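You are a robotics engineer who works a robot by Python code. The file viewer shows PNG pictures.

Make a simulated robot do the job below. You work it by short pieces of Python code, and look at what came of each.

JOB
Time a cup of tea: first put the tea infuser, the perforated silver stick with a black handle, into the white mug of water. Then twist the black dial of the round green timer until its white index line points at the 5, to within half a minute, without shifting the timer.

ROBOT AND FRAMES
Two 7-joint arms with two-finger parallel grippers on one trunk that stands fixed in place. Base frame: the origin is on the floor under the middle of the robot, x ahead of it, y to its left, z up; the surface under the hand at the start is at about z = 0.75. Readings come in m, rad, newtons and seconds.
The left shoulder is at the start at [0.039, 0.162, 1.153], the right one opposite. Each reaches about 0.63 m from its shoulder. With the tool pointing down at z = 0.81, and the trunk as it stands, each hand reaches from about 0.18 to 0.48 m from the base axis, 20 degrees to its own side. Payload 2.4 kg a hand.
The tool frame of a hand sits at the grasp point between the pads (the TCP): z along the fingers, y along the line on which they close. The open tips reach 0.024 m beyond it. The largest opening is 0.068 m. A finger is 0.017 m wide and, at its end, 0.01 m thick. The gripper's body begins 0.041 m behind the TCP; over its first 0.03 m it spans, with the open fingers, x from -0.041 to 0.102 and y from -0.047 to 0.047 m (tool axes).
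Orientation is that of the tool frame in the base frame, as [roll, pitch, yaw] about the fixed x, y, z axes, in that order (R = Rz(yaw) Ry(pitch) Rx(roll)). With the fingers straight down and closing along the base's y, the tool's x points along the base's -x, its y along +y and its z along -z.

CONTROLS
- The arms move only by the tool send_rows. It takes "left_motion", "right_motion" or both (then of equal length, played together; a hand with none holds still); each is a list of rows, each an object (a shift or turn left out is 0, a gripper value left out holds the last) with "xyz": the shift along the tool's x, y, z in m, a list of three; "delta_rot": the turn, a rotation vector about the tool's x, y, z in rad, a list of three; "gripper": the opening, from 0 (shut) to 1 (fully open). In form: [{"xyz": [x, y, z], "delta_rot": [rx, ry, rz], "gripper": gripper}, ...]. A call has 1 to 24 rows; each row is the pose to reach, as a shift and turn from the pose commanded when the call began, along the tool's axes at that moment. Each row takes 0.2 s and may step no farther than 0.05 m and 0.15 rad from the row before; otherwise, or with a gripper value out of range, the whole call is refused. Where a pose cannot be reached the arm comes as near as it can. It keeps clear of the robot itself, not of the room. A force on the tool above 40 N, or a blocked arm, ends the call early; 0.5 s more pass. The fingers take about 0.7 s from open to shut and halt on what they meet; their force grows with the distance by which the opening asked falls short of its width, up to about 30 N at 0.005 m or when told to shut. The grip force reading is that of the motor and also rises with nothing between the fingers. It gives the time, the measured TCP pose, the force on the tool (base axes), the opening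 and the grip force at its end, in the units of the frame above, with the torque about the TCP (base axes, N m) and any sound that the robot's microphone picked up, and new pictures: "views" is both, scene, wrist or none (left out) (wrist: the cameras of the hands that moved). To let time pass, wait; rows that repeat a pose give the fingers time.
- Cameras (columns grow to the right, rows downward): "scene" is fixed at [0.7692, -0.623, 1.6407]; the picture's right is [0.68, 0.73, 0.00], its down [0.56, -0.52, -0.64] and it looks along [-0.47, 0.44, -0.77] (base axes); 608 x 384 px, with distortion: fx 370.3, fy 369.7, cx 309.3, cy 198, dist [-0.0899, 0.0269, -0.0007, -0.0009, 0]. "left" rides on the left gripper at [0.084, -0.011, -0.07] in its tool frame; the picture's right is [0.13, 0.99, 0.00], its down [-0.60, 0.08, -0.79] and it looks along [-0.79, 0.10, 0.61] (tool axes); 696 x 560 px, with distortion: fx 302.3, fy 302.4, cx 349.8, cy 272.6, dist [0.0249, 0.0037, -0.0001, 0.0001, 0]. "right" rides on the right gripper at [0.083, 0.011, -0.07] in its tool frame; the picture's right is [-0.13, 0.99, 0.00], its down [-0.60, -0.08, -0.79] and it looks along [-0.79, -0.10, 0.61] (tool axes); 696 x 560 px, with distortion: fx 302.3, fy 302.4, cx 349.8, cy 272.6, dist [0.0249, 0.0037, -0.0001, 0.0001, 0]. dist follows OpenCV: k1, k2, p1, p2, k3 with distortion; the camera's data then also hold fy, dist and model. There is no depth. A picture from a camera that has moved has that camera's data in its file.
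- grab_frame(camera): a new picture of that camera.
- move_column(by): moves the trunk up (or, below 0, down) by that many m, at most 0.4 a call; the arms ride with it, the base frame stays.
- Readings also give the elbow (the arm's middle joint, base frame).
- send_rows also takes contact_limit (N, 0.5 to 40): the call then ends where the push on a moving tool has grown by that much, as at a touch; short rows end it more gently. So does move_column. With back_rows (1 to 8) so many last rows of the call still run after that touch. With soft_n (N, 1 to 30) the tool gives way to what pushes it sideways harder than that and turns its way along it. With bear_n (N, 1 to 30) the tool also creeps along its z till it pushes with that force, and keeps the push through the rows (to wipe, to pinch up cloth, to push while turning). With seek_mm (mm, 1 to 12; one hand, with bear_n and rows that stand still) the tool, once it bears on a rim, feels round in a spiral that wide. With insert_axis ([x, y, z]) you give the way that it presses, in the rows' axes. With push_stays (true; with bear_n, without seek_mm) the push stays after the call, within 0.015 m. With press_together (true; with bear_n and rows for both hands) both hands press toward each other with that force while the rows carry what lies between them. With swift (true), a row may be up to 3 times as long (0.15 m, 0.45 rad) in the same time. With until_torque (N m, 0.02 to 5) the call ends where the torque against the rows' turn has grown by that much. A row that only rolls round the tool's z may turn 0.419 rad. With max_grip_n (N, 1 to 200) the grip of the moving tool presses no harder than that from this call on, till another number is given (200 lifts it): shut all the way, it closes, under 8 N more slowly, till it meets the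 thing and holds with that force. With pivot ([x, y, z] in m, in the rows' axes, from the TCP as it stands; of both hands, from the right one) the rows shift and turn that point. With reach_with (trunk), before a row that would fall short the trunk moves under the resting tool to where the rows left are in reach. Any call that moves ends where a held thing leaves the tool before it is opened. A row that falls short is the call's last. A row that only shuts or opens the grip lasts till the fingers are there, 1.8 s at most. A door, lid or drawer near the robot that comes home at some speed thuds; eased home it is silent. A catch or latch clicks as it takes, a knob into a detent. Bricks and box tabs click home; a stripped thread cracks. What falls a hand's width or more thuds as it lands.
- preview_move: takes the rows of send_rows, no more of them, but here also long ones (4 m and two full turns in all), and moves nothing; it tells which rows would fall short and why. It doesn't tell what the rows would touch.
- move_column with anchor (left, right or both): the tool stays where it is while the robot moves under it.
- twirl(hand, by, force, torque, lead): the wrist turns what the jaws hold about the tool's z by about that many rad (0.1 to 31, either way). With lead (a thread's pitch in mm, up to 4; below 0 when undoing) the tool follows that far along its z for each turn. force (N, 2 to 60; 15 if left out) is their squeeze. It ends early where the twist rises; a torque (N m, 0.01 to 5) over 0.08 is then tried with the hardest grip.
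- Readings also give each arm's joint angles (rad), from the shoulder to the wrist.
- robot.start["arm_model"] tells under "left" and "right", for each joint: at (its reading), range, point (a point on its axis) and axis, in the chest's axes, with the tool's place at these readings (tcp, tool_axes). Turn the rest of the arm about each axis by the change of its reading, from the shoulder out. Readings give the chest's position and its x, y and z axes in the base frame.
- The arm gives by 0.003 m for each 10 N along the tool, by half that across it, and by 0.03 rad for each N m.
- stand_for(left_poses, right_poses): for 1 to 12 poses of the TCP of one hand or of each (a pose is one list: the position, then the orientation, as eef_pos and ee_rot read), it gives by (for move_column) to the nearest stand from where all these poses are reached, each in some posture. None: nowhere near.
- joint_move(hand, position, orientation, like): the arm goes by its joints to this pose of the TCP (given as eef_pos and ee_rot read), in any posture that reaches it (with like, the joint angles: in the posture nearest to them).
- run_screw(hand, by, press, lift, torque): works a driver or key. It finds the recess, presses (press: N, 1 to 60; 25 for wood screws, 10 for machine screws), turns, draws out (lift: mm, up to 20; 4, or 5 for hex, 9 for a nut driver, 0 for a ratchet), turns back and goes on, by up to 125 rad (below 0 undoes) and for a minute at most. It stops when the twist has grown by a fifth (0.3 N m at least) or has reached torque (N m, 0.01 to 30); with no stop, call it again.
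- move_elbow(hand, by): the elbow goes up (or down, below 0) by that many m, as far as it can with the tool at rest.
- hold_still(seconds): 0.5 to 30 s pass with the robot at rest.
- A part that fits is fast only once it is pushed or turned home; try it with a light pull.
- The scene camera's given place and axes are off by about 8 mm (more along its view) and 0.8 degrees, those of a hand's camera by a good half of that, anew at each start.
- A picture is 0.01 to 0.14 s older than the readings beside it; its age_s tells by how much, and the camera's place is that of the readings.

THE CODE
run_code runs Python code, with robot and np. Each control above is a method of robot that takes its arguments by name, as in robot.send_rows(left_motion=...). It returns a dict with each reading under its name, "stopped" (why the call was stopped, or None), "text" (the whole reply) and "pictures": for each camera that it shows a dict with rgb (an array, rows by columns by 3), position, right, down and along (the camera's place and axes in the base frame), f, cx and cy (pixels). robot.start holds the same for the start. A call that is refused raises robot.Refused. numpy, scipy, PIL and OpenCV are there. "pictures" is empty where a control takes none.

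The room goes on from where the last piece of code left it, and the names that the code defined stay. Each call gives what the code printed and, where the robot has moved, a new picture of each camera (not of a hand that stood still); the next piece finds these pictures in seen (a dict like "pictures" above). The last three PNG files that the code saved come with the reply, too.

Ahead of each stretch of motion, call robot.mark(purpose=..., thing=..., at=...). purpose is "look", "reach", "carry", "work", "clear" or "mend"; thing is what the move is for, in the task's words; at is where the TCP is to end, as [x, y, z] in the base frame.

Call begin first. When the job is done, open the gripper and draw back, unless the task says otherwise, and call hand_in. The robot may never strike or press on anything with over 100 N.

Request:
begin()

```text
The code runs in /workdir/runs/start0.
time: 0.0
left_eef_pos: [0.3131, 0.2315, 1.1448]
left_ee_rot: [-3.141, -0.002, -3.14]
left_wrist_force: [-0.5, -0.5, -0.5]
left_ft_torque: [-0.03, 0.0, 0.04]
left_finger_gap: 0.0681
left_finger_force: 0.1
left_joint angles: [-0.29, 2.238, 0.653, 1.836, 2.213, -1.573, 0.604]
left_elbow: [0.1173, 0.3413, 1.2953]
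right_eef_pos: [0.214, -0.2464, 1.0758]
right_ee_rot: [3.141, 0.0, -3.14]
right_wrist_force: [-0.2, -0.6, 0.6]
right_ft_torque: [0.01, -0.02, -0.01]
right_finger_gap: 0.0678
right_finger_force: 0.0
right_joint angles: [0.794, 1.431, -0.175, 2.428, 1.93, -2.002, 0.997]
right_elbow: [0.0833, -0.3998, 1.1422]
trunk travel left (down, up): [-0.367, 0.482]
chest position: [0.0231, -0.0012, 1.1542]
chest axes: [[0.9967, 0.0, -0.0812], [0.0, 1.0, 0.0004], [0.0812, -0.0004, 0.9967]]
at 0 s; pictures: scene, right, left
```

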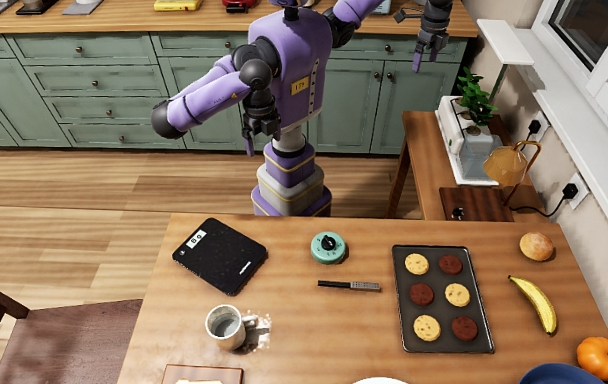

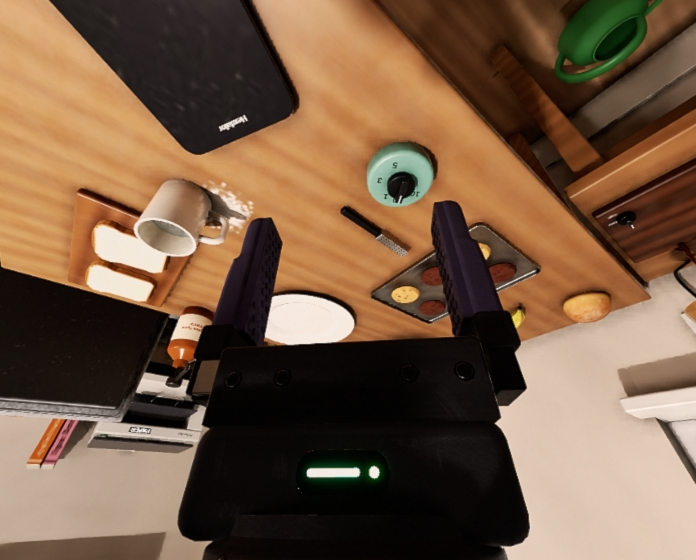

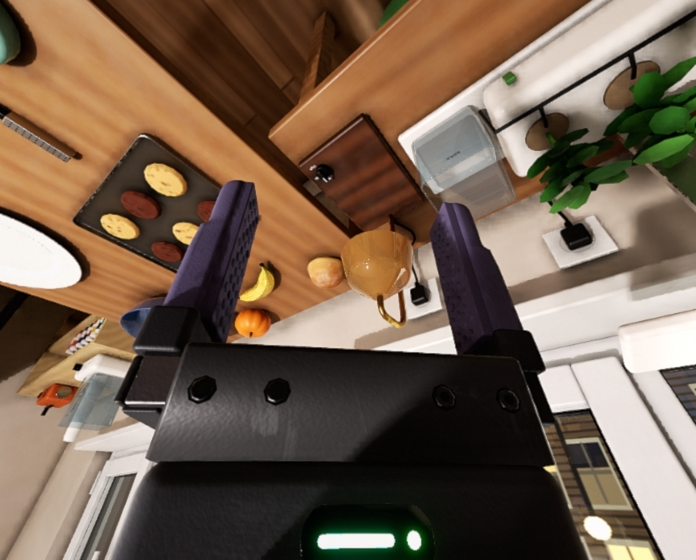

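```python
import cv2, json
from PIL import Image
from scipy.spatial.transform import Rotation as Rot
S=robot.start
print({k:v for k,v in S.items() if k not in('pictures','text','arm_model')})
print(S['arm_model'])
P=S['pictures']
for c in P: print(c,{k:v for k,v in P[c].items() if k!='rgb'})
def crop(p,box,s,name):
    im=Image.fromarray(p['rgb']).crop(box); im=im.resize((im.width*s,im.height*s),Image.BICUBIC); im.save(name)
crop(P['scene'],(190,215,400,365),5,'a.png')
crop(P['right'],(320,125,450,270),7,'b.png')
crop(P['right'],(120,160,270,280),6,'c.png')
```

```text
{'stopped': None, 'time': 0.0, 'left_eef_pos': [0.3131, 0.2315, 1.1448], 'left_ee_rot': [-3.141, -0.002, -3.14], 'left_wrist_force': [-0.5, -0.5, -0.5], 'left_ft_torque': [-0.03, 0.0, 0.04], 'left_finger_gap': 0.0681, 'left_finger_force': 0.1, 'left_joint angles': [-0.29, 2.238, 0.653, 1.836, 2.213, -1.573, 0.604], 'left_elbow': [0.1173, 0.3413, 1.2953], 'right_eef_pos': [0.214, -0.2464, 1.0758], 'right_ee_rot': [3.141, 0.0, -3.14], 'right_wrist_force': [-0.2, -0.6, 0.6], 'right_ft_torque': [0.01, -0.02, -0.01], 'right_finger_gap': 0.0678, 'right_finger_force': 0.0, 'right_joint angles': [0.794, 1.431, -0.175, 2.428, 1.93, -2.002, 0.997], 'right_elbow': [0.0833, -0.3998, 1.1422], 'trunk travel left (down, up)': [-0.367, 0.482], 'chest position': [0.0231, -0.0012, 1.1542], 'chest axes': [[0.9967, 0.0, -0.0812], [0.0, 1.0, 0.0004], [0.0812, -0.0004, 0.9967]]}
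{'left': {'at': [-0.28903, 2.23769, 0.65275, 1.83661, 2.21308, -1.57167, 0.60441], 'range': [[-1.15192, 2.96706], [-0.40143, 2.56563], [-2.56563, 2.56563], [0.03491, 2.51327], [-2.86234, 2.86234], [-2.00713, 2.00713], [-3.00197, 3.00197]], 'point': [[0.0161, 0.1015, 0.0001], [0.0161, 0.1627, 0.0], [0.0286, 0.2191, 0.0426], [0.0813, 0.3408, 0.1481], [0.1498, 0.3179, 0.1696], [0.2728, 0.2325, 0.1801], [0.2774, 0.2324, 0.1253]], 'axis': [[0.0, -1.0, 0.0004], [0.9595, -0.0001, -0.2818], [-0.1743, -0.786, -0.5932], [0.4069, 0.4911, -0.7703], [-0.8194, 0.5689, -0.0701], [-0.5671, -0.8224, -0.0461], [-0.0831, 0.0015, 0.9965]], 'slides': [False, False, False, False, False, False, False], 'tcp': [0.2866, 0.2323, 0.0147], 'tool_axes': [[-0.9965, 0.0007, -0.0831], [0.0009, 1.0, -0.0015], [0.0831, -0.0015, -0.9965]]}, 'right': {'at': [0.79447, 1.43152, -0.17471, 2.4274, 1.93051, -2.00137, 0.99693], 'range': [[-1.15192, 2.96706], [-0.40143, 2.56563], [-2.56563, 2.56563], [0.03491, 2.51327], [-2.86234, 2.86234], [-2.00713, 2.00713], [-3.00197, 3.00197]], 'point': [[0.0161, -0.1007, 0.0001], [0.0161, -0.1618, 0.0002], [0.0232, -0.2329, -0.0068], [0.0611, -0.3981, -0.0076], [0.1111, -0.3606, 0.0345], [0.1796, -0.2458, 0.103], [0.1841, -0.2459, 0.0482]], 'axis': [[0.0, -1.0, 0.0004], [-0.6983, -0.0002, -0.7158], [0.0993, -0.9904, -0.0965], [-0.5768, -0.1364, 0.8054], [0.456, 0.7643, 0.456], [0.8374, -0.542, 0.0709], [0.0835, -0.0015, -0.9965]], 'slides': [False, False, False, False, False, False, False], 'tcp': [0.1934, -0.2461, -0.0624], 'tool_axes': [[-0.9965, -0.0011, -0.0835], [-0.0009, 1.0, -0.0016], [0.0835, -0.0015, -0.9965]]}}
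scene {'position': array([ 0.7692, -0.623 ,  1.6407]), 'right': array([0.6782, 0.7349, 0.    ]), 'down': array([ 0.5624, -0.519 , -0.6436]), 'along': array([-0.473 ,  0.4365, -0.7653]), 'f': 370.3, 'cx': 309.3, 'cy': 198.0, 'fy': 369.7, 'dist': array([-0.0899,  0.0269, -0.0007, -0.0009,  0.    ]), 'model': 'radial', 'age_s': 0.084}
right {'position': array([ 0.1327, -0.2363,  1.145 ]), 'right': array([ 1.294e-01,  9.916e-01, -6.000e-04]), 'down': array([ 0.6044, -0.0784,  0.7928]), 'along': array([ 0.7861, -0.103 , -0.6095]), 'f': 302.3, 'cx': 349.8, 'cy': 272.6, 'fy': 302.4, 'dist': array([ 0.0249,  0.0037, -0.0001,  0.0001,  0.    ]), 'model': 'radial', 'age_s': 0.038}
left {'position': array([0.2314, 0.2201, 1.214 ]), 'right': array([-1.293e-01,  9.916e-01, -8.000e-04]), 'down': array([0.6052, 0.0796, 0.7921]), 'along': array([ 0.7856,  0.1018, -0.6104]), 'f': 302.3, 'cx': 349.8, 'cy': 272.6, 'fy': 302.4, 'dist': array([ 0.0249,  0.0037, -0.0001,  0.0001,  0.    ]), 'model': 'radial', 'age_s': 0.046}
at 0 s; pictures: a.png, b.png, c.png
```

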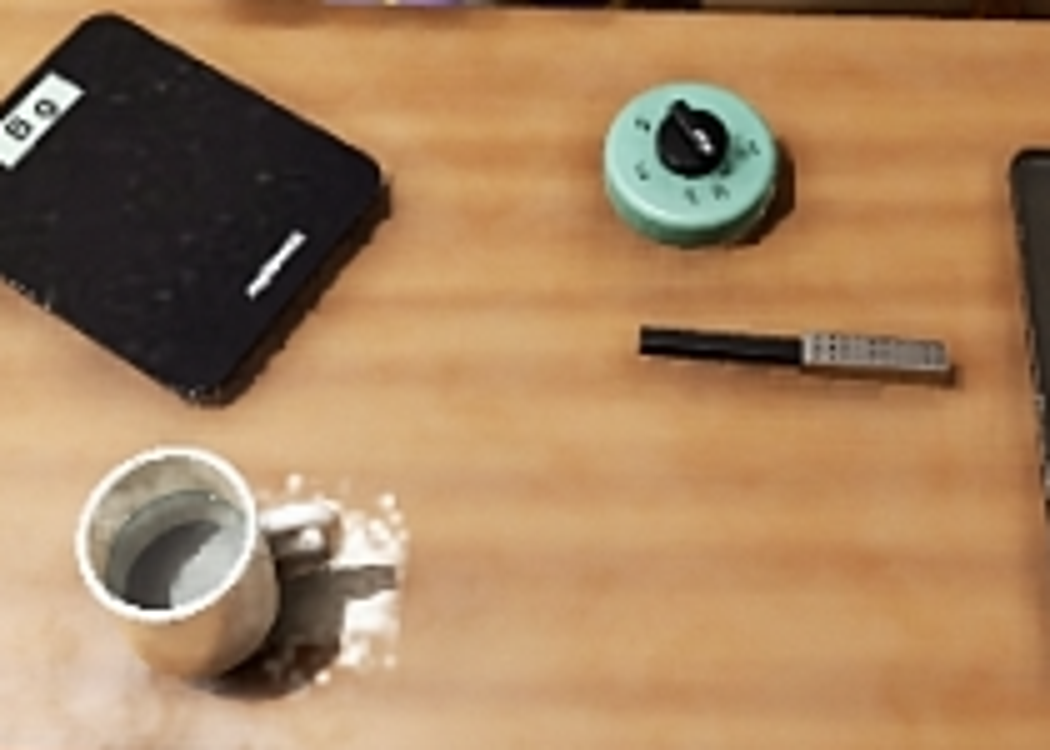

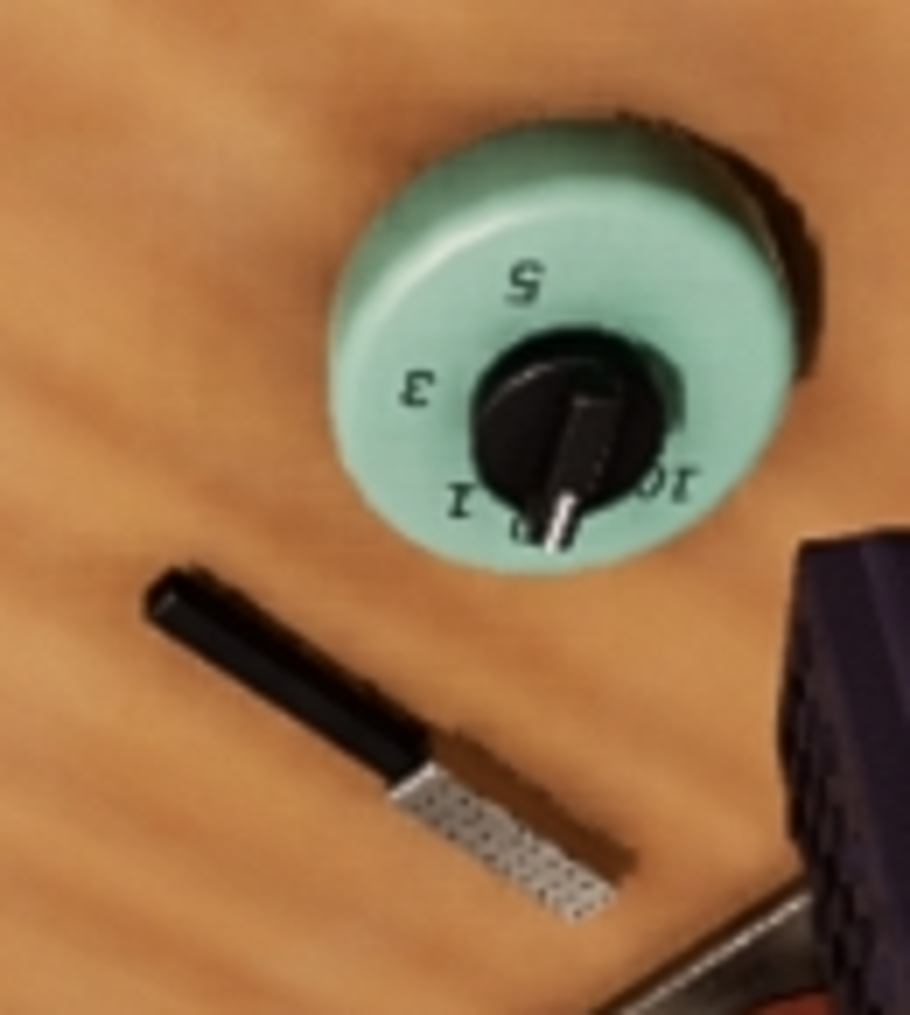

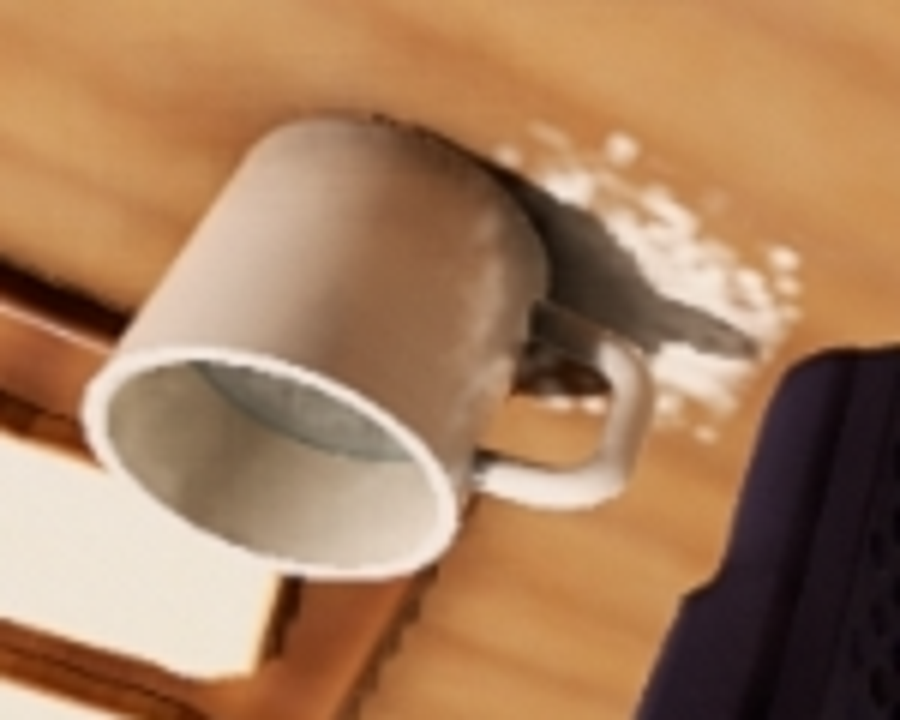

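```python
def K(p): return np.array([[p['f'],0,p['cx']],[0,p['fy'],p['cy']],[0,0,1.]])
def Rc(p): return np.array([p['right'],p['down'],p['along']]).T
def ray(p,uv):
    n=cv2.undistortPoints(np.array([[uv]],float),K(p),np.array(p['dist'])).ravel()
    d=Rc(p)@np.array([n[0],n[1],1]); return np.array(p['position']),d/np.linalg.norm(d)
def onz(p,uv,z):
    o,d=ray(p,uv); return o+d*(z-o[2])/d[2]
def proj(p,X):
    X=np.atleast_2d(np.array(X,float)); Xc=(X-p['position'])@Rc(p)
    return cv2.projectPoints(Xc,np.zeros(3),np.zeros(3),K(p),np.array(p['dist']))[0].reshape(-1,2)
def tri(*obs):
    A=np.zeros((3,3));b=np.zeros(3);rs=[ray(p,uv) for p,uv in obs]
    for o,d in rs:
        M=np.eye(3)-np.outer(d,d);A+=M;b+=M@o
    X=np.linalg.solve(A,b)
    return X.round(4),[round(float(np.linalg.norm(np.cross(X-o,d))),4) for o,d in rs]
def un(box,s,u,v): return (box[0]+(u+.5)/s-.5,box[1]+(v+.5)/s-.5)
a=lambda u,v:(P['scene'],un((190,215),5,u,v))
b=lambda u,v:(P['right'],un((320,125),7,u,v))
c=lambda u,v:(P['right'],un((120,160),6,u,v))
print('handle end',tri(a(641,335),b(158,606)))
print('junction',tri(a(805,346),b(413,782)))
print('tip',tri(a(948,354),b(598,907)))
print('5',tri(a(643,124),b(526,281)))
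print('3',tri(a(643,172),b(418,388)))
print('1',tri(a(692,196),b(461,499)))
print('10',tri(a(745,152),b(667,482)))
print('idx out',tri(a(711,150),b(553,550)))
print('idx in',tri(a(697,130),b(568,495)))
print('mug rim',tri(a(168,533),c(272,463)))
crop(P['left'],(0,0,150,190),5,'a.png')
```

```text
handle end (array([ 0.4546, -0.296 ,  0.766 ]), [0.0052, 0.0052])
junction (array([ 0.5174, -0.2398,  0.769 ]), [0.0043, 0.0043])
tip (array([ 0.571 , -0.1916,  0.7704]), [0.0025, 0.0025])
5 (array([ 0.3682, -0.2126,  0.7853]), [0.0056, 0.0056])
3 (array([ 0.3903, -0.2339,  0.7838]), [0.0054, 0.0054])
1 (array([ 0.419 , -0.2257,  0.7839]), [0.0047, 0.0047])
10 (array([ 0.4189, -0.1842,  0.7851]), [0.0055, 0.0055])
idx out (array([ 0.415 , -0.2089,  0.8077]), [0.0047, 0.0047])
idx in (array([ 0.4012, -0.206 ,  0.8085]), [0.0046, 0.0046])
mug rim (array([ 0.4107, -0.5472,  0.836 ]), [0.0055, 0.0055])
at 0 s; pictures: a.png
```

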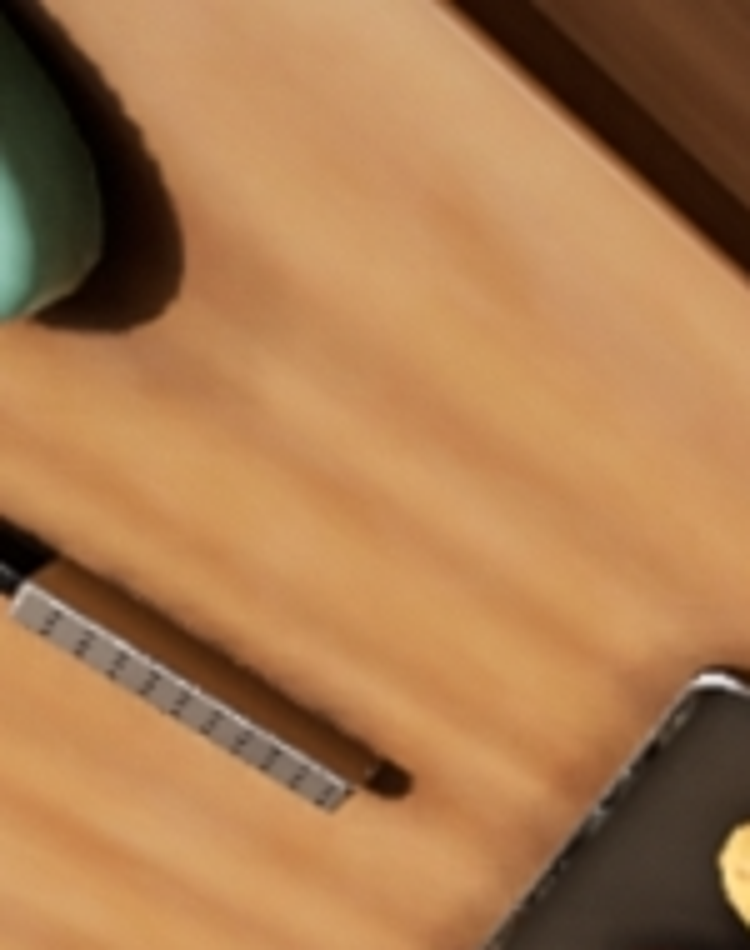

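```python
R0=np.diag([-1.,1,-1])
def TR(yaw,tilt):
    # yaw: heading (deg) of tool -x; tilt>0: fingers lean toward that heading
    return (Rot.from_euler('z',yaw,degrees=True)*Rot.from_euler('y',-tilt,degrees=True)).as_matrix()@R0
def pose(p,R): return [float(x) for x in p]+[float(x) for x in Rot.from_matrix(R).as_euler('xyz')]
print(TR(42,18).round(2)); print(TR(85,-60).round(2))
for n,uv in dict(s1=(205,402),s2=(388,180),s3=(105,15)).items(): print(n,onz(*a(*uv),0.77))
# mug rim
for z in (0.835,0.845,0.855):
  for nm,pts in (('scene',[a(82,540),a(175,452),a(253,520),a(160,615),a(105,480),a(230,470),a(225,590),a(105,595)]),('right',[c(92,410),c(200,352),c(330,385),c(450,515),c(360,572),c(230,545),c(130,480)])):
    X=np.array([onz(*q,z) for q in pts])[:,:2]
    A=np.c_[2*X,np.ones(len(X))]; s=np.linalg.lstsq(A,(X**2).sum(1),rcond=None)[0]
    print(z,nm,s[:2].round(4),np.sqrt(s[2]+s[0]**2+s[1]**2).round(4))
print('mug handle',tri(a(330,512),c(600,490)))
ps=[pose([0.468,-0.284,0.777],TR(42,18)),pose([0.41,-0.55,1.0],TR(85,-60)),pose([0.41,-0.57,0.89],TR(85,-50)),pose([0.395,-0.205,0.82],TR(170,0)),pose([0.395,-0.205,0.82],TR(20,0))]
for p in ps: print(robot.stand_for(right_poses=[p])['text'])
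print(robot.stand_for(right_poses=ps))
```

```text
[[-0.71 -0.67  0.23]
 [-0.64  0.74  0.21]
 [-0.31  0.   -0.95]]
[[-0.04 -1.   -0.08]
 [-0.5   0.09 -0.86]
 [ 0.87  0.   -0.5 ]]
s1 [ 0.3324944  -0.49164484  0.77      ]
s2 [ 0.29172688 -0.33994939  0.77      ]
s3 [ 0.08888663 -0.39244973  0.77      ]
0.835 scene [ 0.4054 -0.5508] 0.0387
0.835 right [ 0.416  -0.5427] 0.0377
0.845 scene [ 0.4099 -0.5517] 0.0382
0.845 right [ 0.4069 -0.5328] 0.0365
0.855 scene [ 0.4144 -0.5526] 0.0377
0.855 right [ 0.3978 -0.5229] 0.0353
mug handle (array([ 0.4444, -0.4847,  0.8204]), [0.0047, 0.0047])
by: -0.3
by: None
by: None
by: -0.1
by: -0.1
{'stopped': None, 'text': 'by: None', 'by': None, 'pictures': {}}
at 0 s; pictures: scene
```

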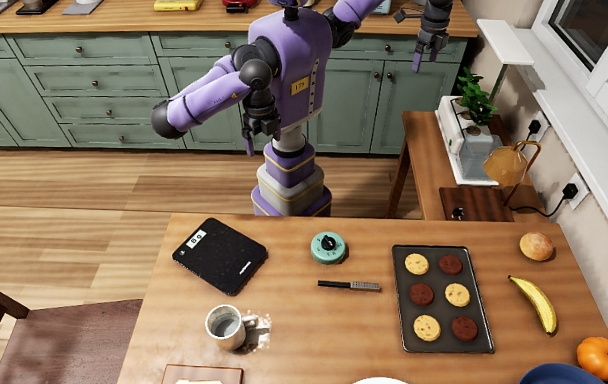

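```python
from scipy.optimize import least_squares
AM=S['arm_model']['right']
q0=np.array(AM['at']);rng=np.array(AM['range']);pts0=np.array(AM['point']);ax0=np.array(AM['axis'])
def fk(q):
    R=np.eye(3);t=np.zeros(3);J=[]
    for i in range(7):
        J.append(R@pts0[i]+t)
        Ri=Rot.from_rotvec(ax0[i]/np.linalg.norm(ax0[i])*(q[i]-q0[i])).as_matrix()
        t=t+R@(pts0[i]-Ri@pts0[i]);R=R@Ri
    return R@np.array(AM['tcp'])+t,R@np.array(AM['tool_axes']).T,np.array(J)
Cp=np.array(S['chest position']);CR=np.array(S['chest axes']).T
p,R,J=fk(q0);print(CR@p+Cp,(CR@R).round(3),CR@J[3]+Cp)
for yaw in (100,115,134,150):
    print(yaw,[robot.stand_for(right_poses=[pose(p,TR(yaw,t))])['by'] for p,t in (([0.41,-0.545,1.0],-72),([0.41,-0.545,0.89],-72),([0.425,-0.56,0.885],-55))])
for t in (0,10,18,25):
    print(t,robot.stand_for(right_poses=[pose([0.468,-0.284,0.777],TR(42,t))])['by'])
def rows_for(cur,poses,grips=None):
    p0,Rr=cur;out=[]
    for i,(p,R) in enumerate(poses):
        r=dict(xyz=[float(x) for x in Rr.T@(np.array(p)-p0)],delta_rot=[float(x) for x in Rot.from_matrix(Rr.T@R).as_rotvec()])
        if grips is not None and grips[i] is not None: r['gripper']=float(grips[i])
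        out.append(r)
    return out
cur=(np.array(S['right_eef_pos']),Rot.from_euler('xyz',S['right_ee_rot']).as_matrix())
r=robot.preview_move(right_motion=rows_for(cur,[([0.42,-0.32,0.95],TR(42,18)),([0.468,-0.284,0.777],TR(42,18))]))
print(r['text'])
```

```text
[ 0.2107949  -0.24727504  1.0762034 ] [[-1.    -0.001  0.002]
 [-0.001  1.    -0.001]
 [-0.002 -0.001 -1.   ]] [ 0.08338125 -0.39929696  1.14150452]
100 [-0.1, -0.3, -0.2]
115 [-0.1, -0.2, -0.2]
134 [-0.1, -0.2, -0.2]
150 [-0.1, -0.2, -0.2]
0 -0.3
10 -0.3
18 -0.3
25 -0.3
right hand would fall short: row 2 (row 2: the arm is stretched; short by 0.017 m and 0.0 rad; the last pose is in reach with the trunk moved by -0.1 m; with reach_with the robot looks for a place from which the rows are in reach)
at 0 s; pictures: scene
```

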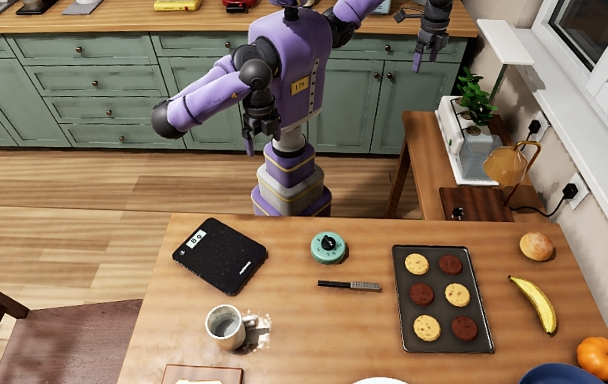

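```python
def ik(p,R,qs,Cp,CR,w=0.01):
    pc=CR.T@(np.array(p)-Cp);Rcc=CR.T@R
    def f(q):
        pp,RR,_=fk(q);return np.r_[(pp-pc)*10,Rot.from_matrix(RR@Rcc.T).as_rotvec()*2,w*(q-qs)]
    s=least_squares(f,np.clip(qs,rng[:,0]+.031,rng[:,1]-.031),bounds=(rng[:,0]+.03,rng[:,1]-.03))
    return s.x,np.linalg.norm(s.fun[:3])/10,np.linalg.norm(s.fun[3:6])/2
way=[([0.214,-0.246,0.93],0,0),([0.44,-0.30,0.87],42,18),([0.468,-0.284,0.777],42,18),([0.45,-0.33,0.90],60,0),([0.41,-0.545,1.0],120,-65),([0.42,-0.555,0.89],120,-65),([0.37,-0.47,0.95],125,-60),([0.395,-0.205,0.9],170,0),([0.395,-0.205,0.82],170,0),([0.395,-0.205,0.82],95,0),([0.395,-0.205,0.82],20,0)]
for dz in (-0.12,-0.18):
    q=q0.copy();print(dz)
    for A,B in zip(way[:-1],way[1:]):
        for s in np.linspace(0,1,6)[1:]:
            q,e1,e2=ik(np.array(A[0])*(1-s)+np.array(B[0])*s,TR(A[1]*(1-s)+B[1]*s,A[2]*(1-s)+B[2]*s),q,Cp+[0,0,dz],CR)
        print(B,q.round(2),round(e1,4),round(e2,3),(CR@fk(q)[2][3]+Cp+[0,0,dz]).round(2))
for uv in [(402,112),(425,218),(172,213),(560,224)]: print(onz(P['scene'],uv,0.75).round(3))
print('lamp',tri((P['scene'],(506,166)),(P['left'],(377,262))))
print('side corner',tri((P['scene'],(458,213)),(P['left'],(320,174))))
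```

```text
-0.12
([0.44, -0.3, 0.87], 42, 18) [ 1.07  0.87 -0.57  1.27  1.22 -1.67 -0.57] 0.0 0.0 [ 0.19 -0.34  0.96]
([0.468, -0.284, 0.777], 42, 18) [ 1.01  0.69 -0.65  0.97  1.11 -1.41 -0.72] 0.0 0.0 [ 0.21 -0.3   0.93]
([0.45, -0.33, 0.9], 60, 0) [ 1.45  0.68 -0.83  0.79  1.01 -1.88 -1.09] 0.0 0.0 [ 0.24 -0.3   1.01]
([0.41, -0.545, 1.0], 120, -65) [ 1.5   1.34 -1.22  1.37  0.49 -1.2  -1.99] 0.0 0.0 [ 0.12 -0.39  1.03]
([0.42, -0.555, 0.89], 120, -65) [ 1.25  1.27 -1.34  1.2   0.35 -0.96 -1.66] 0.0 0.0 [ 0.13 -0.38  1.  ]
([0.37, -0.47, 0.95], 125, -60) [ 1.34  1.55 -1.26  1.89  0.54 -1.34 -1.72] 0.0 0.0 [ 0.07 -0.4   1.03]
([0.395, -0.205, 0.9], 170, 0) [ 1.5   0.85 -1.22  1.59  1.48 -1.81 -2.25] 0.0 0.0 [ 0.22 -0.33  1.02]
([0.395, -0.205, 0.82], 170, 0) [ 1.33  0.85 -1.3   1.58  1.36 -1.6  -2.27] 0.0 0.0 [ 0.21 -0.33  0.98]
([0.395, -0.205, 0.82], 95, 0) [ 1.28  0.84 -1.22  1.58  1.33 -1.64 -0.97] 0.0 0.0 [ 0.21 -0.33  0.98]
([0.395, -0.205, 0.82], 20, 0) [ 1.22  0.82 -1.13  1.58  1.28 -1.69  0.32] 0.0 0.0 [ 0.21 -0.32  0.97]
-0.18
([0.44, -0.3, 0.87], 42, 18) [ 1.45  0.97 -0.98  1.24  1.48 -1.66 -0.51] 0.0 0.0 [ 0.19 -0.35  0.96]
([0.468, -0.284, 0.777], 42, 18) [ 1.28  0.84 -1.04  1.07  1.41 -1.41 -0.59] 0.0 0.0 [ 0.21 -0.33  0.92]
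([0.45, -0.33, 0.9], 60, 0) [ 1.75  0.67 -1.2   0.64  1.26 -1.89 -1.11] 0.0 0.0 [ 0.24 -0.29  1.  ]
([0.41, -0.545, 1.0], 120, -65) [ 1.97  1.29 -1.58  1.28  0.61 -1.26 -2.11] 0.0 0.0 [ 0.13 -0.39  1.  ]
([0.42, -0.555, 0.89], 120, -65) [ 1.71  1.31 -1.7   1.26  0.51 -1.02 -1.77] 0.0 0.0 [ 0.13 -0.39  0.97]
([0.37, -0.47, 0.95], 125, -60) [ 1.89  1.52 -1.57  1.86  0.65 -1.46 -1.9 ] 0.0 0.0 [ 0.08 -0.4   0.98]
([0.395, -0.205, 0.9], 170, 0) [ 1.85  0.84 -1.49  1.52  1.7  -1.81 -2.27] 0.0 0.0 [ 0.21 -0.32  1.01]
([0.395, -0.205, 0.82], 170, 0) [ 1.68  0.88 -1.56  1.6   1.59 -1.6  -2.25] 0.0 0.0 [ 0.21 -0.33  0.98]
([0.395, -0.205, 0.82], 95, 0) [ 1.69  0.88 -1.57  1.6   1.59 -1.6  -0.94] 0.0 0.0 [ 0.21 -0.33  0.98]
([0.395, -0.205, 0.82], 20, 0) [ 1.69  0.88 -1.58  1.6   1.6  -1.59  0.37] 0.0 0.0 [ 0.21 -0.33  0.98]
[0.14  0.457 0.75 ]
[0.515 0.089 0.75 ]
[-0.023 -0.466  0.75 ]
[0.821 0.382 0.75 ]
lamp (array([0.6083, 0.3133, 0.8924]), [0.002, 0.002])
side corner (array([0.5697, 0.2068, 0.7235]), [0.0018, 0.0018])
at 0 s; pictures: none, as the robot has not moved
```

```python
from scipy.interpolate import PchipInterpolator
def meas(r): return np.array(r['right_eef_pos']),Rot.from_euler('xyz',r['right_ee_rot']).as_matrix()
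def show(r): print({k:r[k] for k in r if k.startswith('right') or k in('stopped','time','chest position','sound')})
def path(ws,n):
    W=np.array([list(w[0])+[w[1],w[2]] for w in ws],float)
    d=np.diff(W,axis=0);L=np.maximum(np.linalg.norm(d[:,:3],axis=1)/0.05,np.radians(np.linalg.norm(d[:,3:],axis=1))/0.15)
    u=np.r_[0,np.cumsum(L)]/L.sum();f=PchipInterpolator(u,W)
    v=np.minimum(1,np.minimum(np.arange(n)+.7,n-1-np.arange(n)+.7)/3);s=np.cumsum(v)/v.sum()
    return [(x[:3],TR(x[3],x[4])) for x in f(np.clip(s,0,1))]
def go(poses,grips=None,**kw):
    global cur,last
    last=robot.send_rows(right_motion=rows_for(cur,poses,grips),**kw)
    cur=(np.array(poses[-1][0]),poses[-1][1]) if not last['stopped'] else meas(last)
    return last
robot.mark(purpose='reach',thing='tea infuser',at=[0.468,-0.284,0.778])
r=robot.move_column(by=-0.13);print(r['text'])
cur=meas(r)
ps=path([(cur[0],0,0),([0.45,-0.30,0.85],42,18)],11)
print(robot.preview_move(right_motion=rows_for(cur,ps))['text'])
r=go(ps,np.linspace(0.96,0.6,11));print(r['text'])
```

```text
time: 2.2
left_eef_pos: [0.3133, 0.231, 1.0159]
left_ee_rot: [-3.141, -0.002, -3.14]
left_wrist_force: [0.0, -0.5, 0.2]
left_ft_torque: [-0.01, -0.04, -0.03]
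left_finger_gap: 0.0681
left_finger_force: 0.2
left_joint angles: [-0.063, 2.248, 0.524, 1.925, 2.265, -1.536, 0.599]
left_elbow: [0.1139, 0.3422, 1.1729]
right_eef_pos: [0.214, -0.2466, 0.946]
right_ee_rot: [-3.14, -0.002, -3.14]
right_wrist_force: [-0.9, -0.6, -0.1]
right_ft_torque: [0.01, 0.01, 0.02]
right_finger_gap: 0.0678
right_finger_force: 0.0
right_joint angles: [0.766, 1.785, -0.168, 2.494, 2.039, -1.693, 0.867]
right_elbow: [0.0497, -0.3957, 1.0755]
trunk travel left (down, up): [-0.237, 0.612]
chest position: [0.0414, -0.0006, 1.0249]
chest axes: [[0.9872, 0.0001, -0.1595], [0.0, 1.0, 0.0004], [0.1595, -0.0004, 0.9872]]
every row is in reach
time: 5.5
left_eef_pos: [0.3132, 0.2311, 1.0143]
left_ee_rot: [-3.141, -0.002, -3.14]
left_wrist_force: [0.0, -0.1, -0.4]
left_ft_torque: [0.02, 0.01, 0.02]
left_finger_gap: 0.0681
left_finger_force: 0.1
left_joint angles: [-0.061, 2.244, 0.522, 1.932, 2.264, -1.534, 0.602]
left_elbow: [0.1163, 0.3401, 1.1736]
right_eef_pos: [0.4492, -0.3013, 0.8507]
right_ee_rot: [3.139, 0.318, -2.406]
right_wrist_force: [0.2, 0.1, 0.1]
right_ft_torque: [-0.02, 0.0, -0.03]
right_finger_gap: 0.04
right_finger_force: 0.1
right_joint angles: [-0.88, 2.161, 0.665, 1.377, 2.164, -0.942, -0.642]
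right_elbow: [0.1955, -0.352, 1.0784]
right joints allow a turn about the tool's z of: [4.014, -2.443]
trunk travel left (down, up): [-0.237, 0.612]
chest position: [0.044, -0.0006, 1.0253]
chest axes: [[0.9871, 0.0001, -0.1604], [0.0, 1.0, 0.0005], [0.1604, -0.0005, 0.9871]]
at 6 s; pictures: scene, right, left
```

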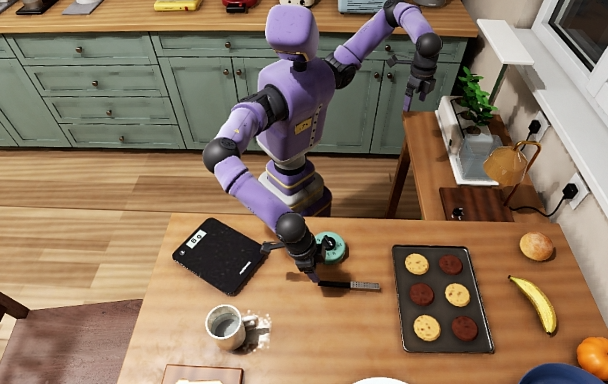

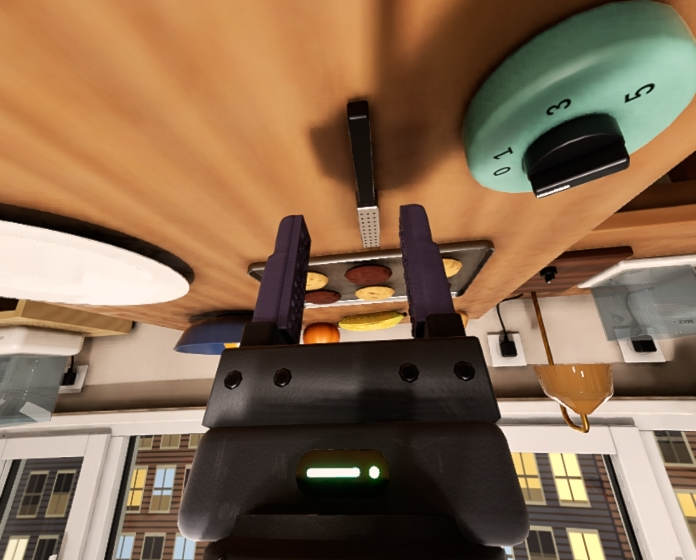

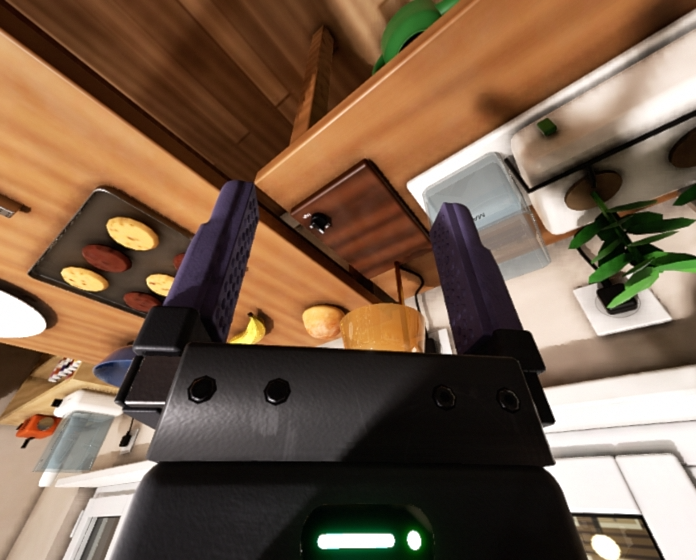

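```python
P1=dict(seen)
print({k:v for k,v in P1['right'].items() if k!='rgb'})
crop(P1['right'],(270,85,450,265),5,'a.png')
crop(P1['right'],(456,0,696,220),4,'b.png')
print(proj(P1['right'],[[0.4546,-0.296,0.766],[0.5174,-0.2398,0.769],[0.571,-0.1916,0.7704]]))
pm,Rm=meas(last)
print(proj(P1['right'],[pm+Rm@np.array([x,y,0.024]) for x in(0.0085,-0.0085) for y in(-0.03,-0.02,0.02,0.03)]))
```

```text
{'position': array([ 0.3675, -0.3603,  0.8907]), 'right': array([-0.5737,  0.818 ,  0.0424]), 'down': array([0.2955, 0.1583, 0.9421]), 'along': array([ 0.764 ,  0.553 , -0.3325]), 'f': 302.3, 'cx': 349.8, 'cy': 272.6, 'fy': 302.4, 'dist': array([ 0.0249,  0.0037, -0.0001,  0.0001,  0.    ]), 'model': 'radial', 'age_s': 0.02}
[[344.16265954  99.32126104]
 [359.92515957 202.52481717]
 [366.71054158 244.8445989 ]]
[[270.73704563 206.53514307]
 [295.48121736 203.98846979]
 [398.73275699 193.08187798]
 [425.82393149 190.14513005]
 [283.86014508 236.67860463]
 [306.15247415 234.60522802]
 [398.82015696 225.85866226]
 [423.0123153  223.54123675]]
at 6 s; pictures: a.png, b.png
```

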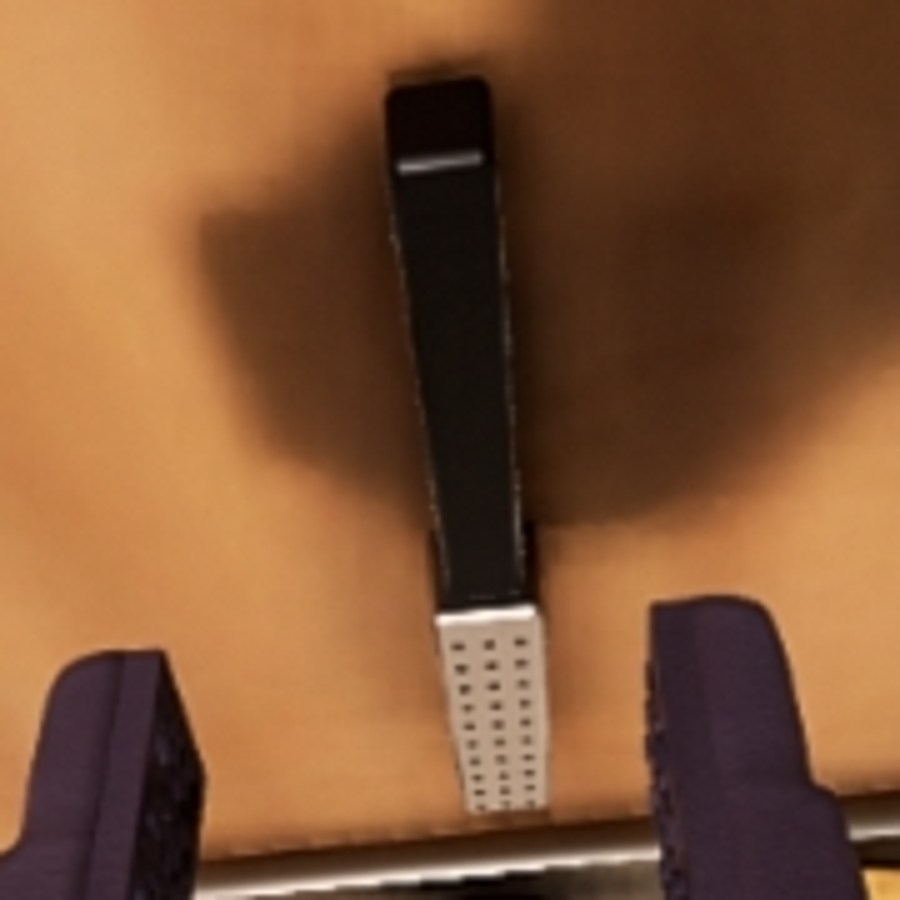

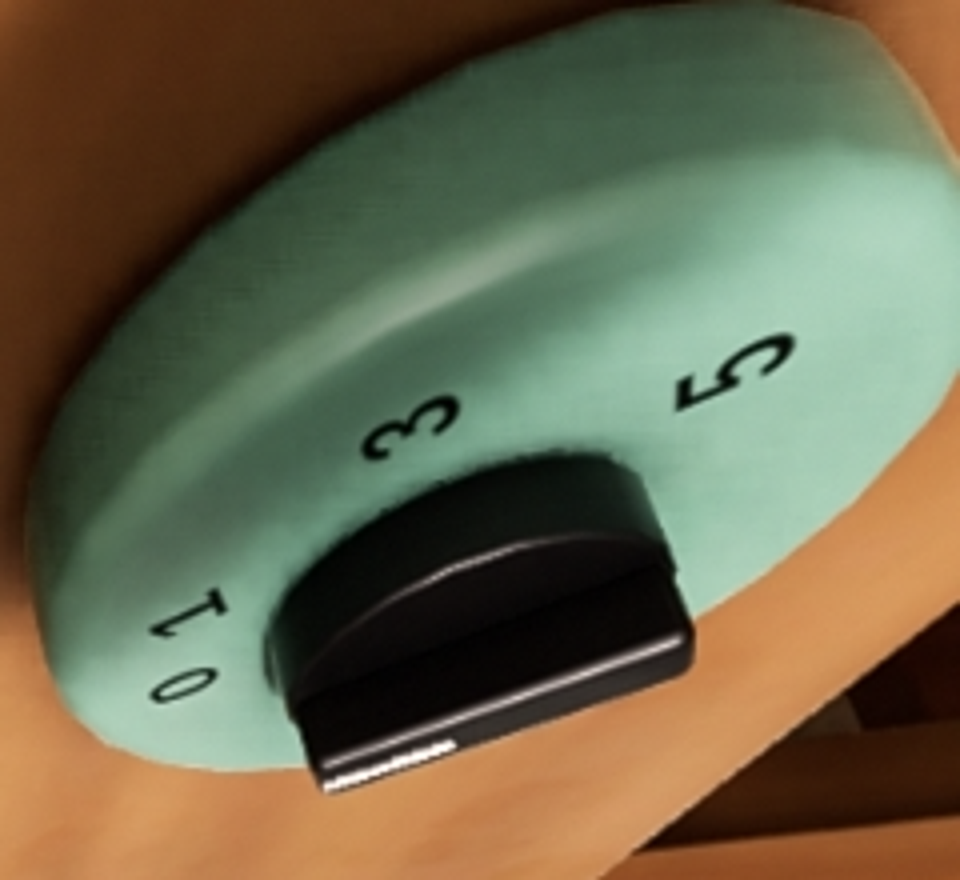

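```python
def cropg(p,box,s,name,g=0.6):
    im=(255*(p['rgb']/255.)**g).astype(np.uint8)
    im=Image.fromarray(im).crop(box); im=im.resize((im.width*s,im.height*s),Image.BICUBIC); im.save(name)
cropg(P['right'],(230,180,550,340),4,'a.png')
cropg(P1['right'],(230,180,550,340),4,'b.png')
crop(P['scene'],(380,220,608,384),5,'c.png')
```

```text
at 6 s; pictures: a.png, b.png, c.png
```

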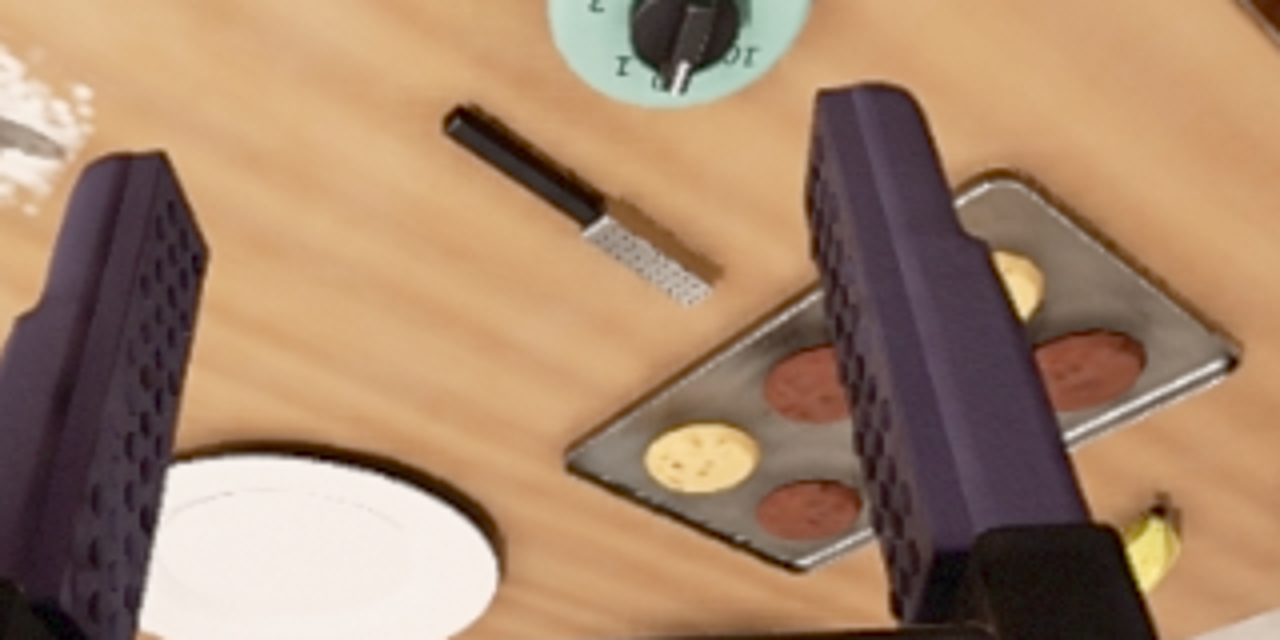

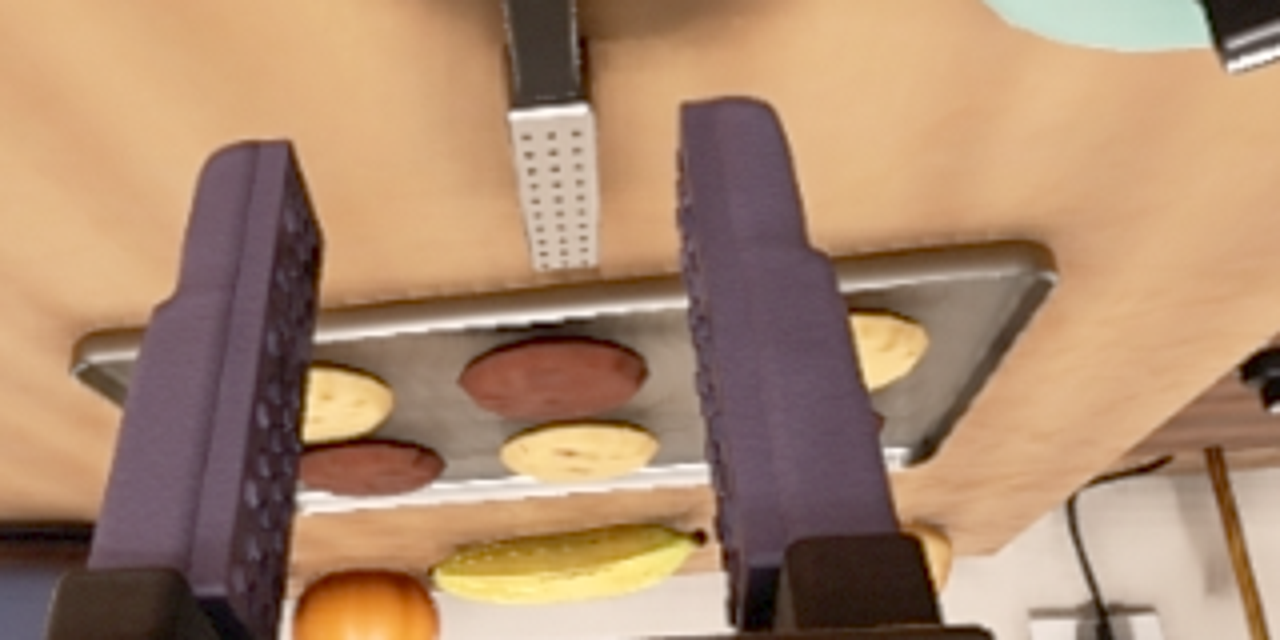

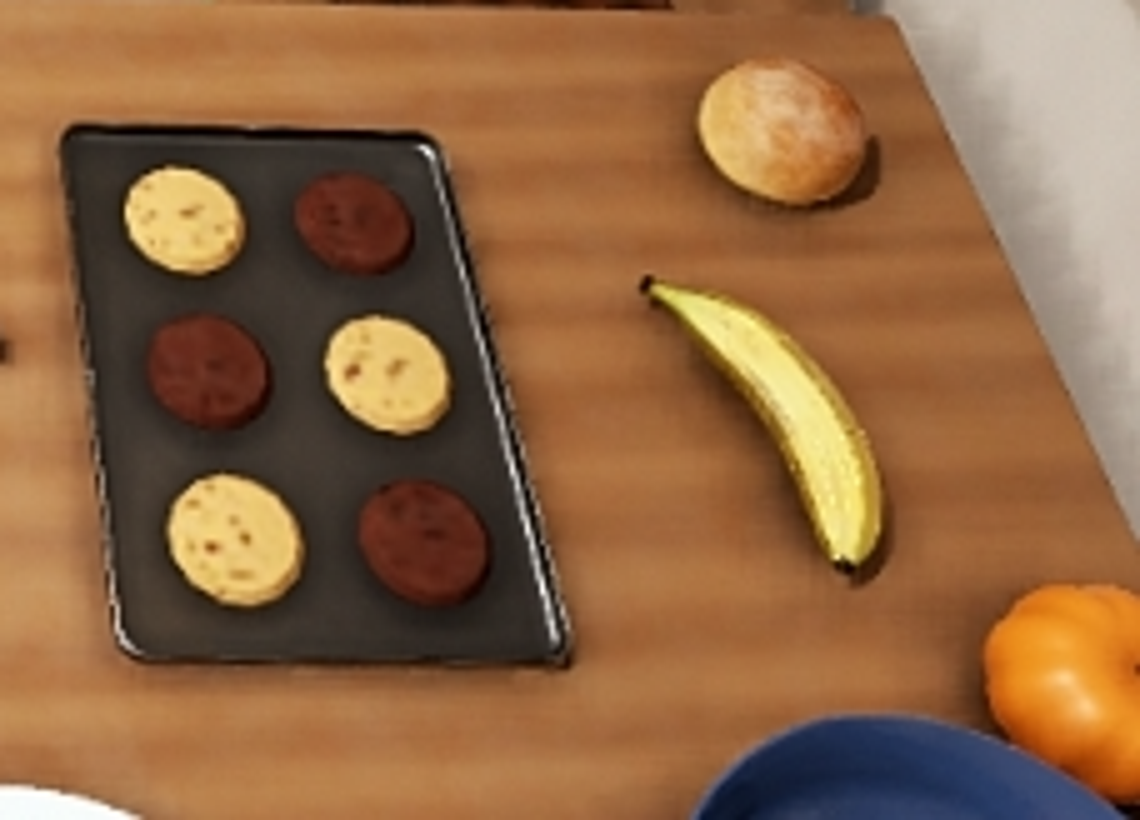

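```python
V={'s':P['scene'],'r0':P['right'],'r1':P1['right']}
sa=lambda u,v:('s',un((190,215),5,u,v)); sc=lambda u,v:('s',un((380,220),5,u,v))
r0b=lambda u,v:('r0',un((320,125),7,u,v)); r0c=lambda u,v:('r0',un((120,160),6,u,v)); r0a=lambda u,v:('r0',un((230,180),4,u,v))
r1a=lambda u,v:('r1',un((270,85),5,u,v)); r1b=lambda u,v:('r1',un((456,0),4,u,v)); r1c=lambda u,v:('r1',un((230,180),4,u,v))
OBS={'hend':[sa(641,335),r0b(160,604),r1a(440,160)],
'junc':[sa(806,345),r0b(414,781),r1a(487,613)],
'tip':[sa(947,353),r0b(598,907),r1a(508,809)],
'n5':[sa(643,124),r0b(526,281),r1b(738,372)],
'n3':[sa(643,172),r0b(418,388),r1b(410,428)],
'n1':[sa(692,196),r0b(461,499),r1b(190,617)],
'n0':[sa(720,189),r1b(183,685)],
'n10':[sa(745,152),r0b(667,482)],
'io':[sa(711,150),r0b(553,550),r1b(325,787)],
'ii':[sa(697,130),r0b(568,495),r1b(455,743)],
'mug':[sa(168,533),r0c(272,463)],
'ck31':[sc(235,540),r0a(701,458)],
'ck32':[sc(425,542),r0a(810,509),r1c(366,467)],
'ck21':[sc(208,372),r1c(553,378)],
'ck22':[sc(388,375),r1c(580,450)],
'ck12':[sc(353,223),r0a(1086,371)],
'ban':[sc(647,284),r0a(1159,511),r1c(699,538)],
'ban2':[sc(845,567),r1c(430,576)],
'bun':[sc(782,132),('r0',(587,307))],
'tc':[sc(893,17),r1c(998,552),('r0',(650,298))],
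}
# finger tip inner corners: (sign x, y, pixel)
FO=[(1,-.0339,r0a(162,151)[1]),(1,.0339,r0a(817,90)[1]),(-1,-.0339,r0a(209,252)[1]),(-1,.0339,r0a(806,200)[1]),
    (1,-.02,r1c(289,140)[1]),(1,.02,r1c(682,103)[1]),(-1,-.02,r1c(324,242)[1]),(-1,.02,r1c(677,208)[1])]
p00,R00=meas(S)
def corr(p,x):
    q=dict(p);R=Rc(p);q['position']=np.array(p['position'])+R@x[:3];R2=R@Rot.from_rotvec(x[3:6]).as_matrix()
    q['right'],q['down'],q['along']=R2.T;return q
toolcam=dict(P['right']);toolcam['position']=R00.T@(P['right']['position']-p00)
for k in('right','down','along'):toolcam[k]=R00.T@P['right'][k]
def BA(usef=True):
    names=list(OBS);X0=np.array([tri(*[(V[v],uv) for v,uv in OBS[n]])[0] for n in names])
    def f(x):
        C={v:corr(V[v],x[:6] if v=='s' else x[6:12]) for v in V};X=x[15:].reshape(-1,3);res=[]
        for n,Xi in zip(names,X):
            for v,uv in OBS[n]: res+=list((proj(C[v],Xi)[0]-uv)/0.5)
        tc=corr(toolcam,x[6:12])
        if usef:
            for sx,y,uv in FO: res+=list((proj(tc,[sx*(0.007+x[12]),y+np.sign(y)*x[14],0.024+x[13]])[0]-uv)/(0.6 if sx>0 else 1.2))
        return np.r_[res,x[:3]/0.006,x[3:6]/0.009,x[6:9]/0.003,x[9:12]/0.005,x[12]/0.002,x[13]/0.0006,x[14]/0.0006]
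    s=least_squares(f,np.r_[np.zeros(15),X0.ravel()],loss='soft_l1',x_scale=0.003)
    print('cost',s.cost,'scene',s.x[:6].round(4),'right',s.x[6:12].round(4),s.x[12:15].round(4))
    return s.x[:6],s.x[6:12],dict(zip(names,s.x[15:].reshape(-1,3)))
for u in (False,True):
    xs,xr,L=BA(u)
    for n in L: print(n,L[n].round(4))
```

```text
cost 15.201842589041565 scene [ 0.0031 -0.0032  0.0004  0.0023  0.0044  0.0038] right [-0.0008 -0.002  -0.0122  0.0016  0.0023 -0.0071] [ 0.  0. -0.]
hend [ 0.4521 -0.2907  0.7644]
junc [ 0.5161 -0.2339  0.7659]
tip [ 0.5702 -0.1857  0.767 ]
n5 [ 0.3658 -0.206   0.7807]
n3 [ 0.3877 -0.2279  0.7804]
n1 [ 0.4171 -0.2199  0.7806]
n0 [ 0.4254 -0.2066  0.7806]
n10 [ 0.4172 -0.1767  0.7806]
io [ 0.413  -0.2026  0.8036]
ii [ 0.3991 -0.1997  0.8041]
mug [ 0.4064 -0.5438  0.8391]
ck31 [ 0.7244 -0.1824  0.7577]
ck32 [ 0.7917 -0.1145  0.7567]
ck21 [ 0.6604 -0.1176  0.7572]
ck22 [ 0.7276 -0.0498  0.7566]
ck12 [0.6632 0.0151 0.7578]
ban [0.799  0.0896 0.7676]
ban2 [0.9472 0.0186 0.7683]
bun [0.8068 0.2387 0.7707]
tc [0.8206 0.3908 0.7471]
cost 16.762045914436868 scene [ 0.0036 -0.0029  0.0013  0.0022  0.0043  0.0029] right [-0.0008 -0.0023 -0.0113  0.0014  0.0033 -0.0071] [ 0.0008 -0.      0.0006]
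hend [ 0.4525 -0.2902  0.764 ]
junc [ 0.5164 -0.2334  0.7655]
tip [ 0.5704 -0.1852  0.7667]
n5 [ 0.3662 -0.2056  0.7804]
n3 [ 0.3881 -0.2276  0.7801]
n1 [ 0.4174 -0.2195  0.7803]
n0 [ 0.4258 -0.2062  0.7802]
n10 [ 0.4176 -0.1764  0.7803]
io [ 0.4133 -0.2022  0.8033]
ii [ 0.3995 -0.1993  0.8037]
mug [ 0.407  -0.5432  0.8385]
ck31 [ 0.7246 -0.1817  0.7574]
ck32 [ 0.7918 -0.1138  0.7564]
ck21 [ 0.6605 -0.117   0.7568]
ck22 [ 0.7277 -0.0491  0.7563]
ck12 [0.6632 0.0156 0.7576]
ban [0.7989 0.0902 0.7674]
ban2 [0.9472 0.0195 0.7679]
bun [0.8066 0.2391 0.7706]
tc [0.8203 0.3912 0.7471]
at 6 s; pictures: none, as the robot has not moved
```

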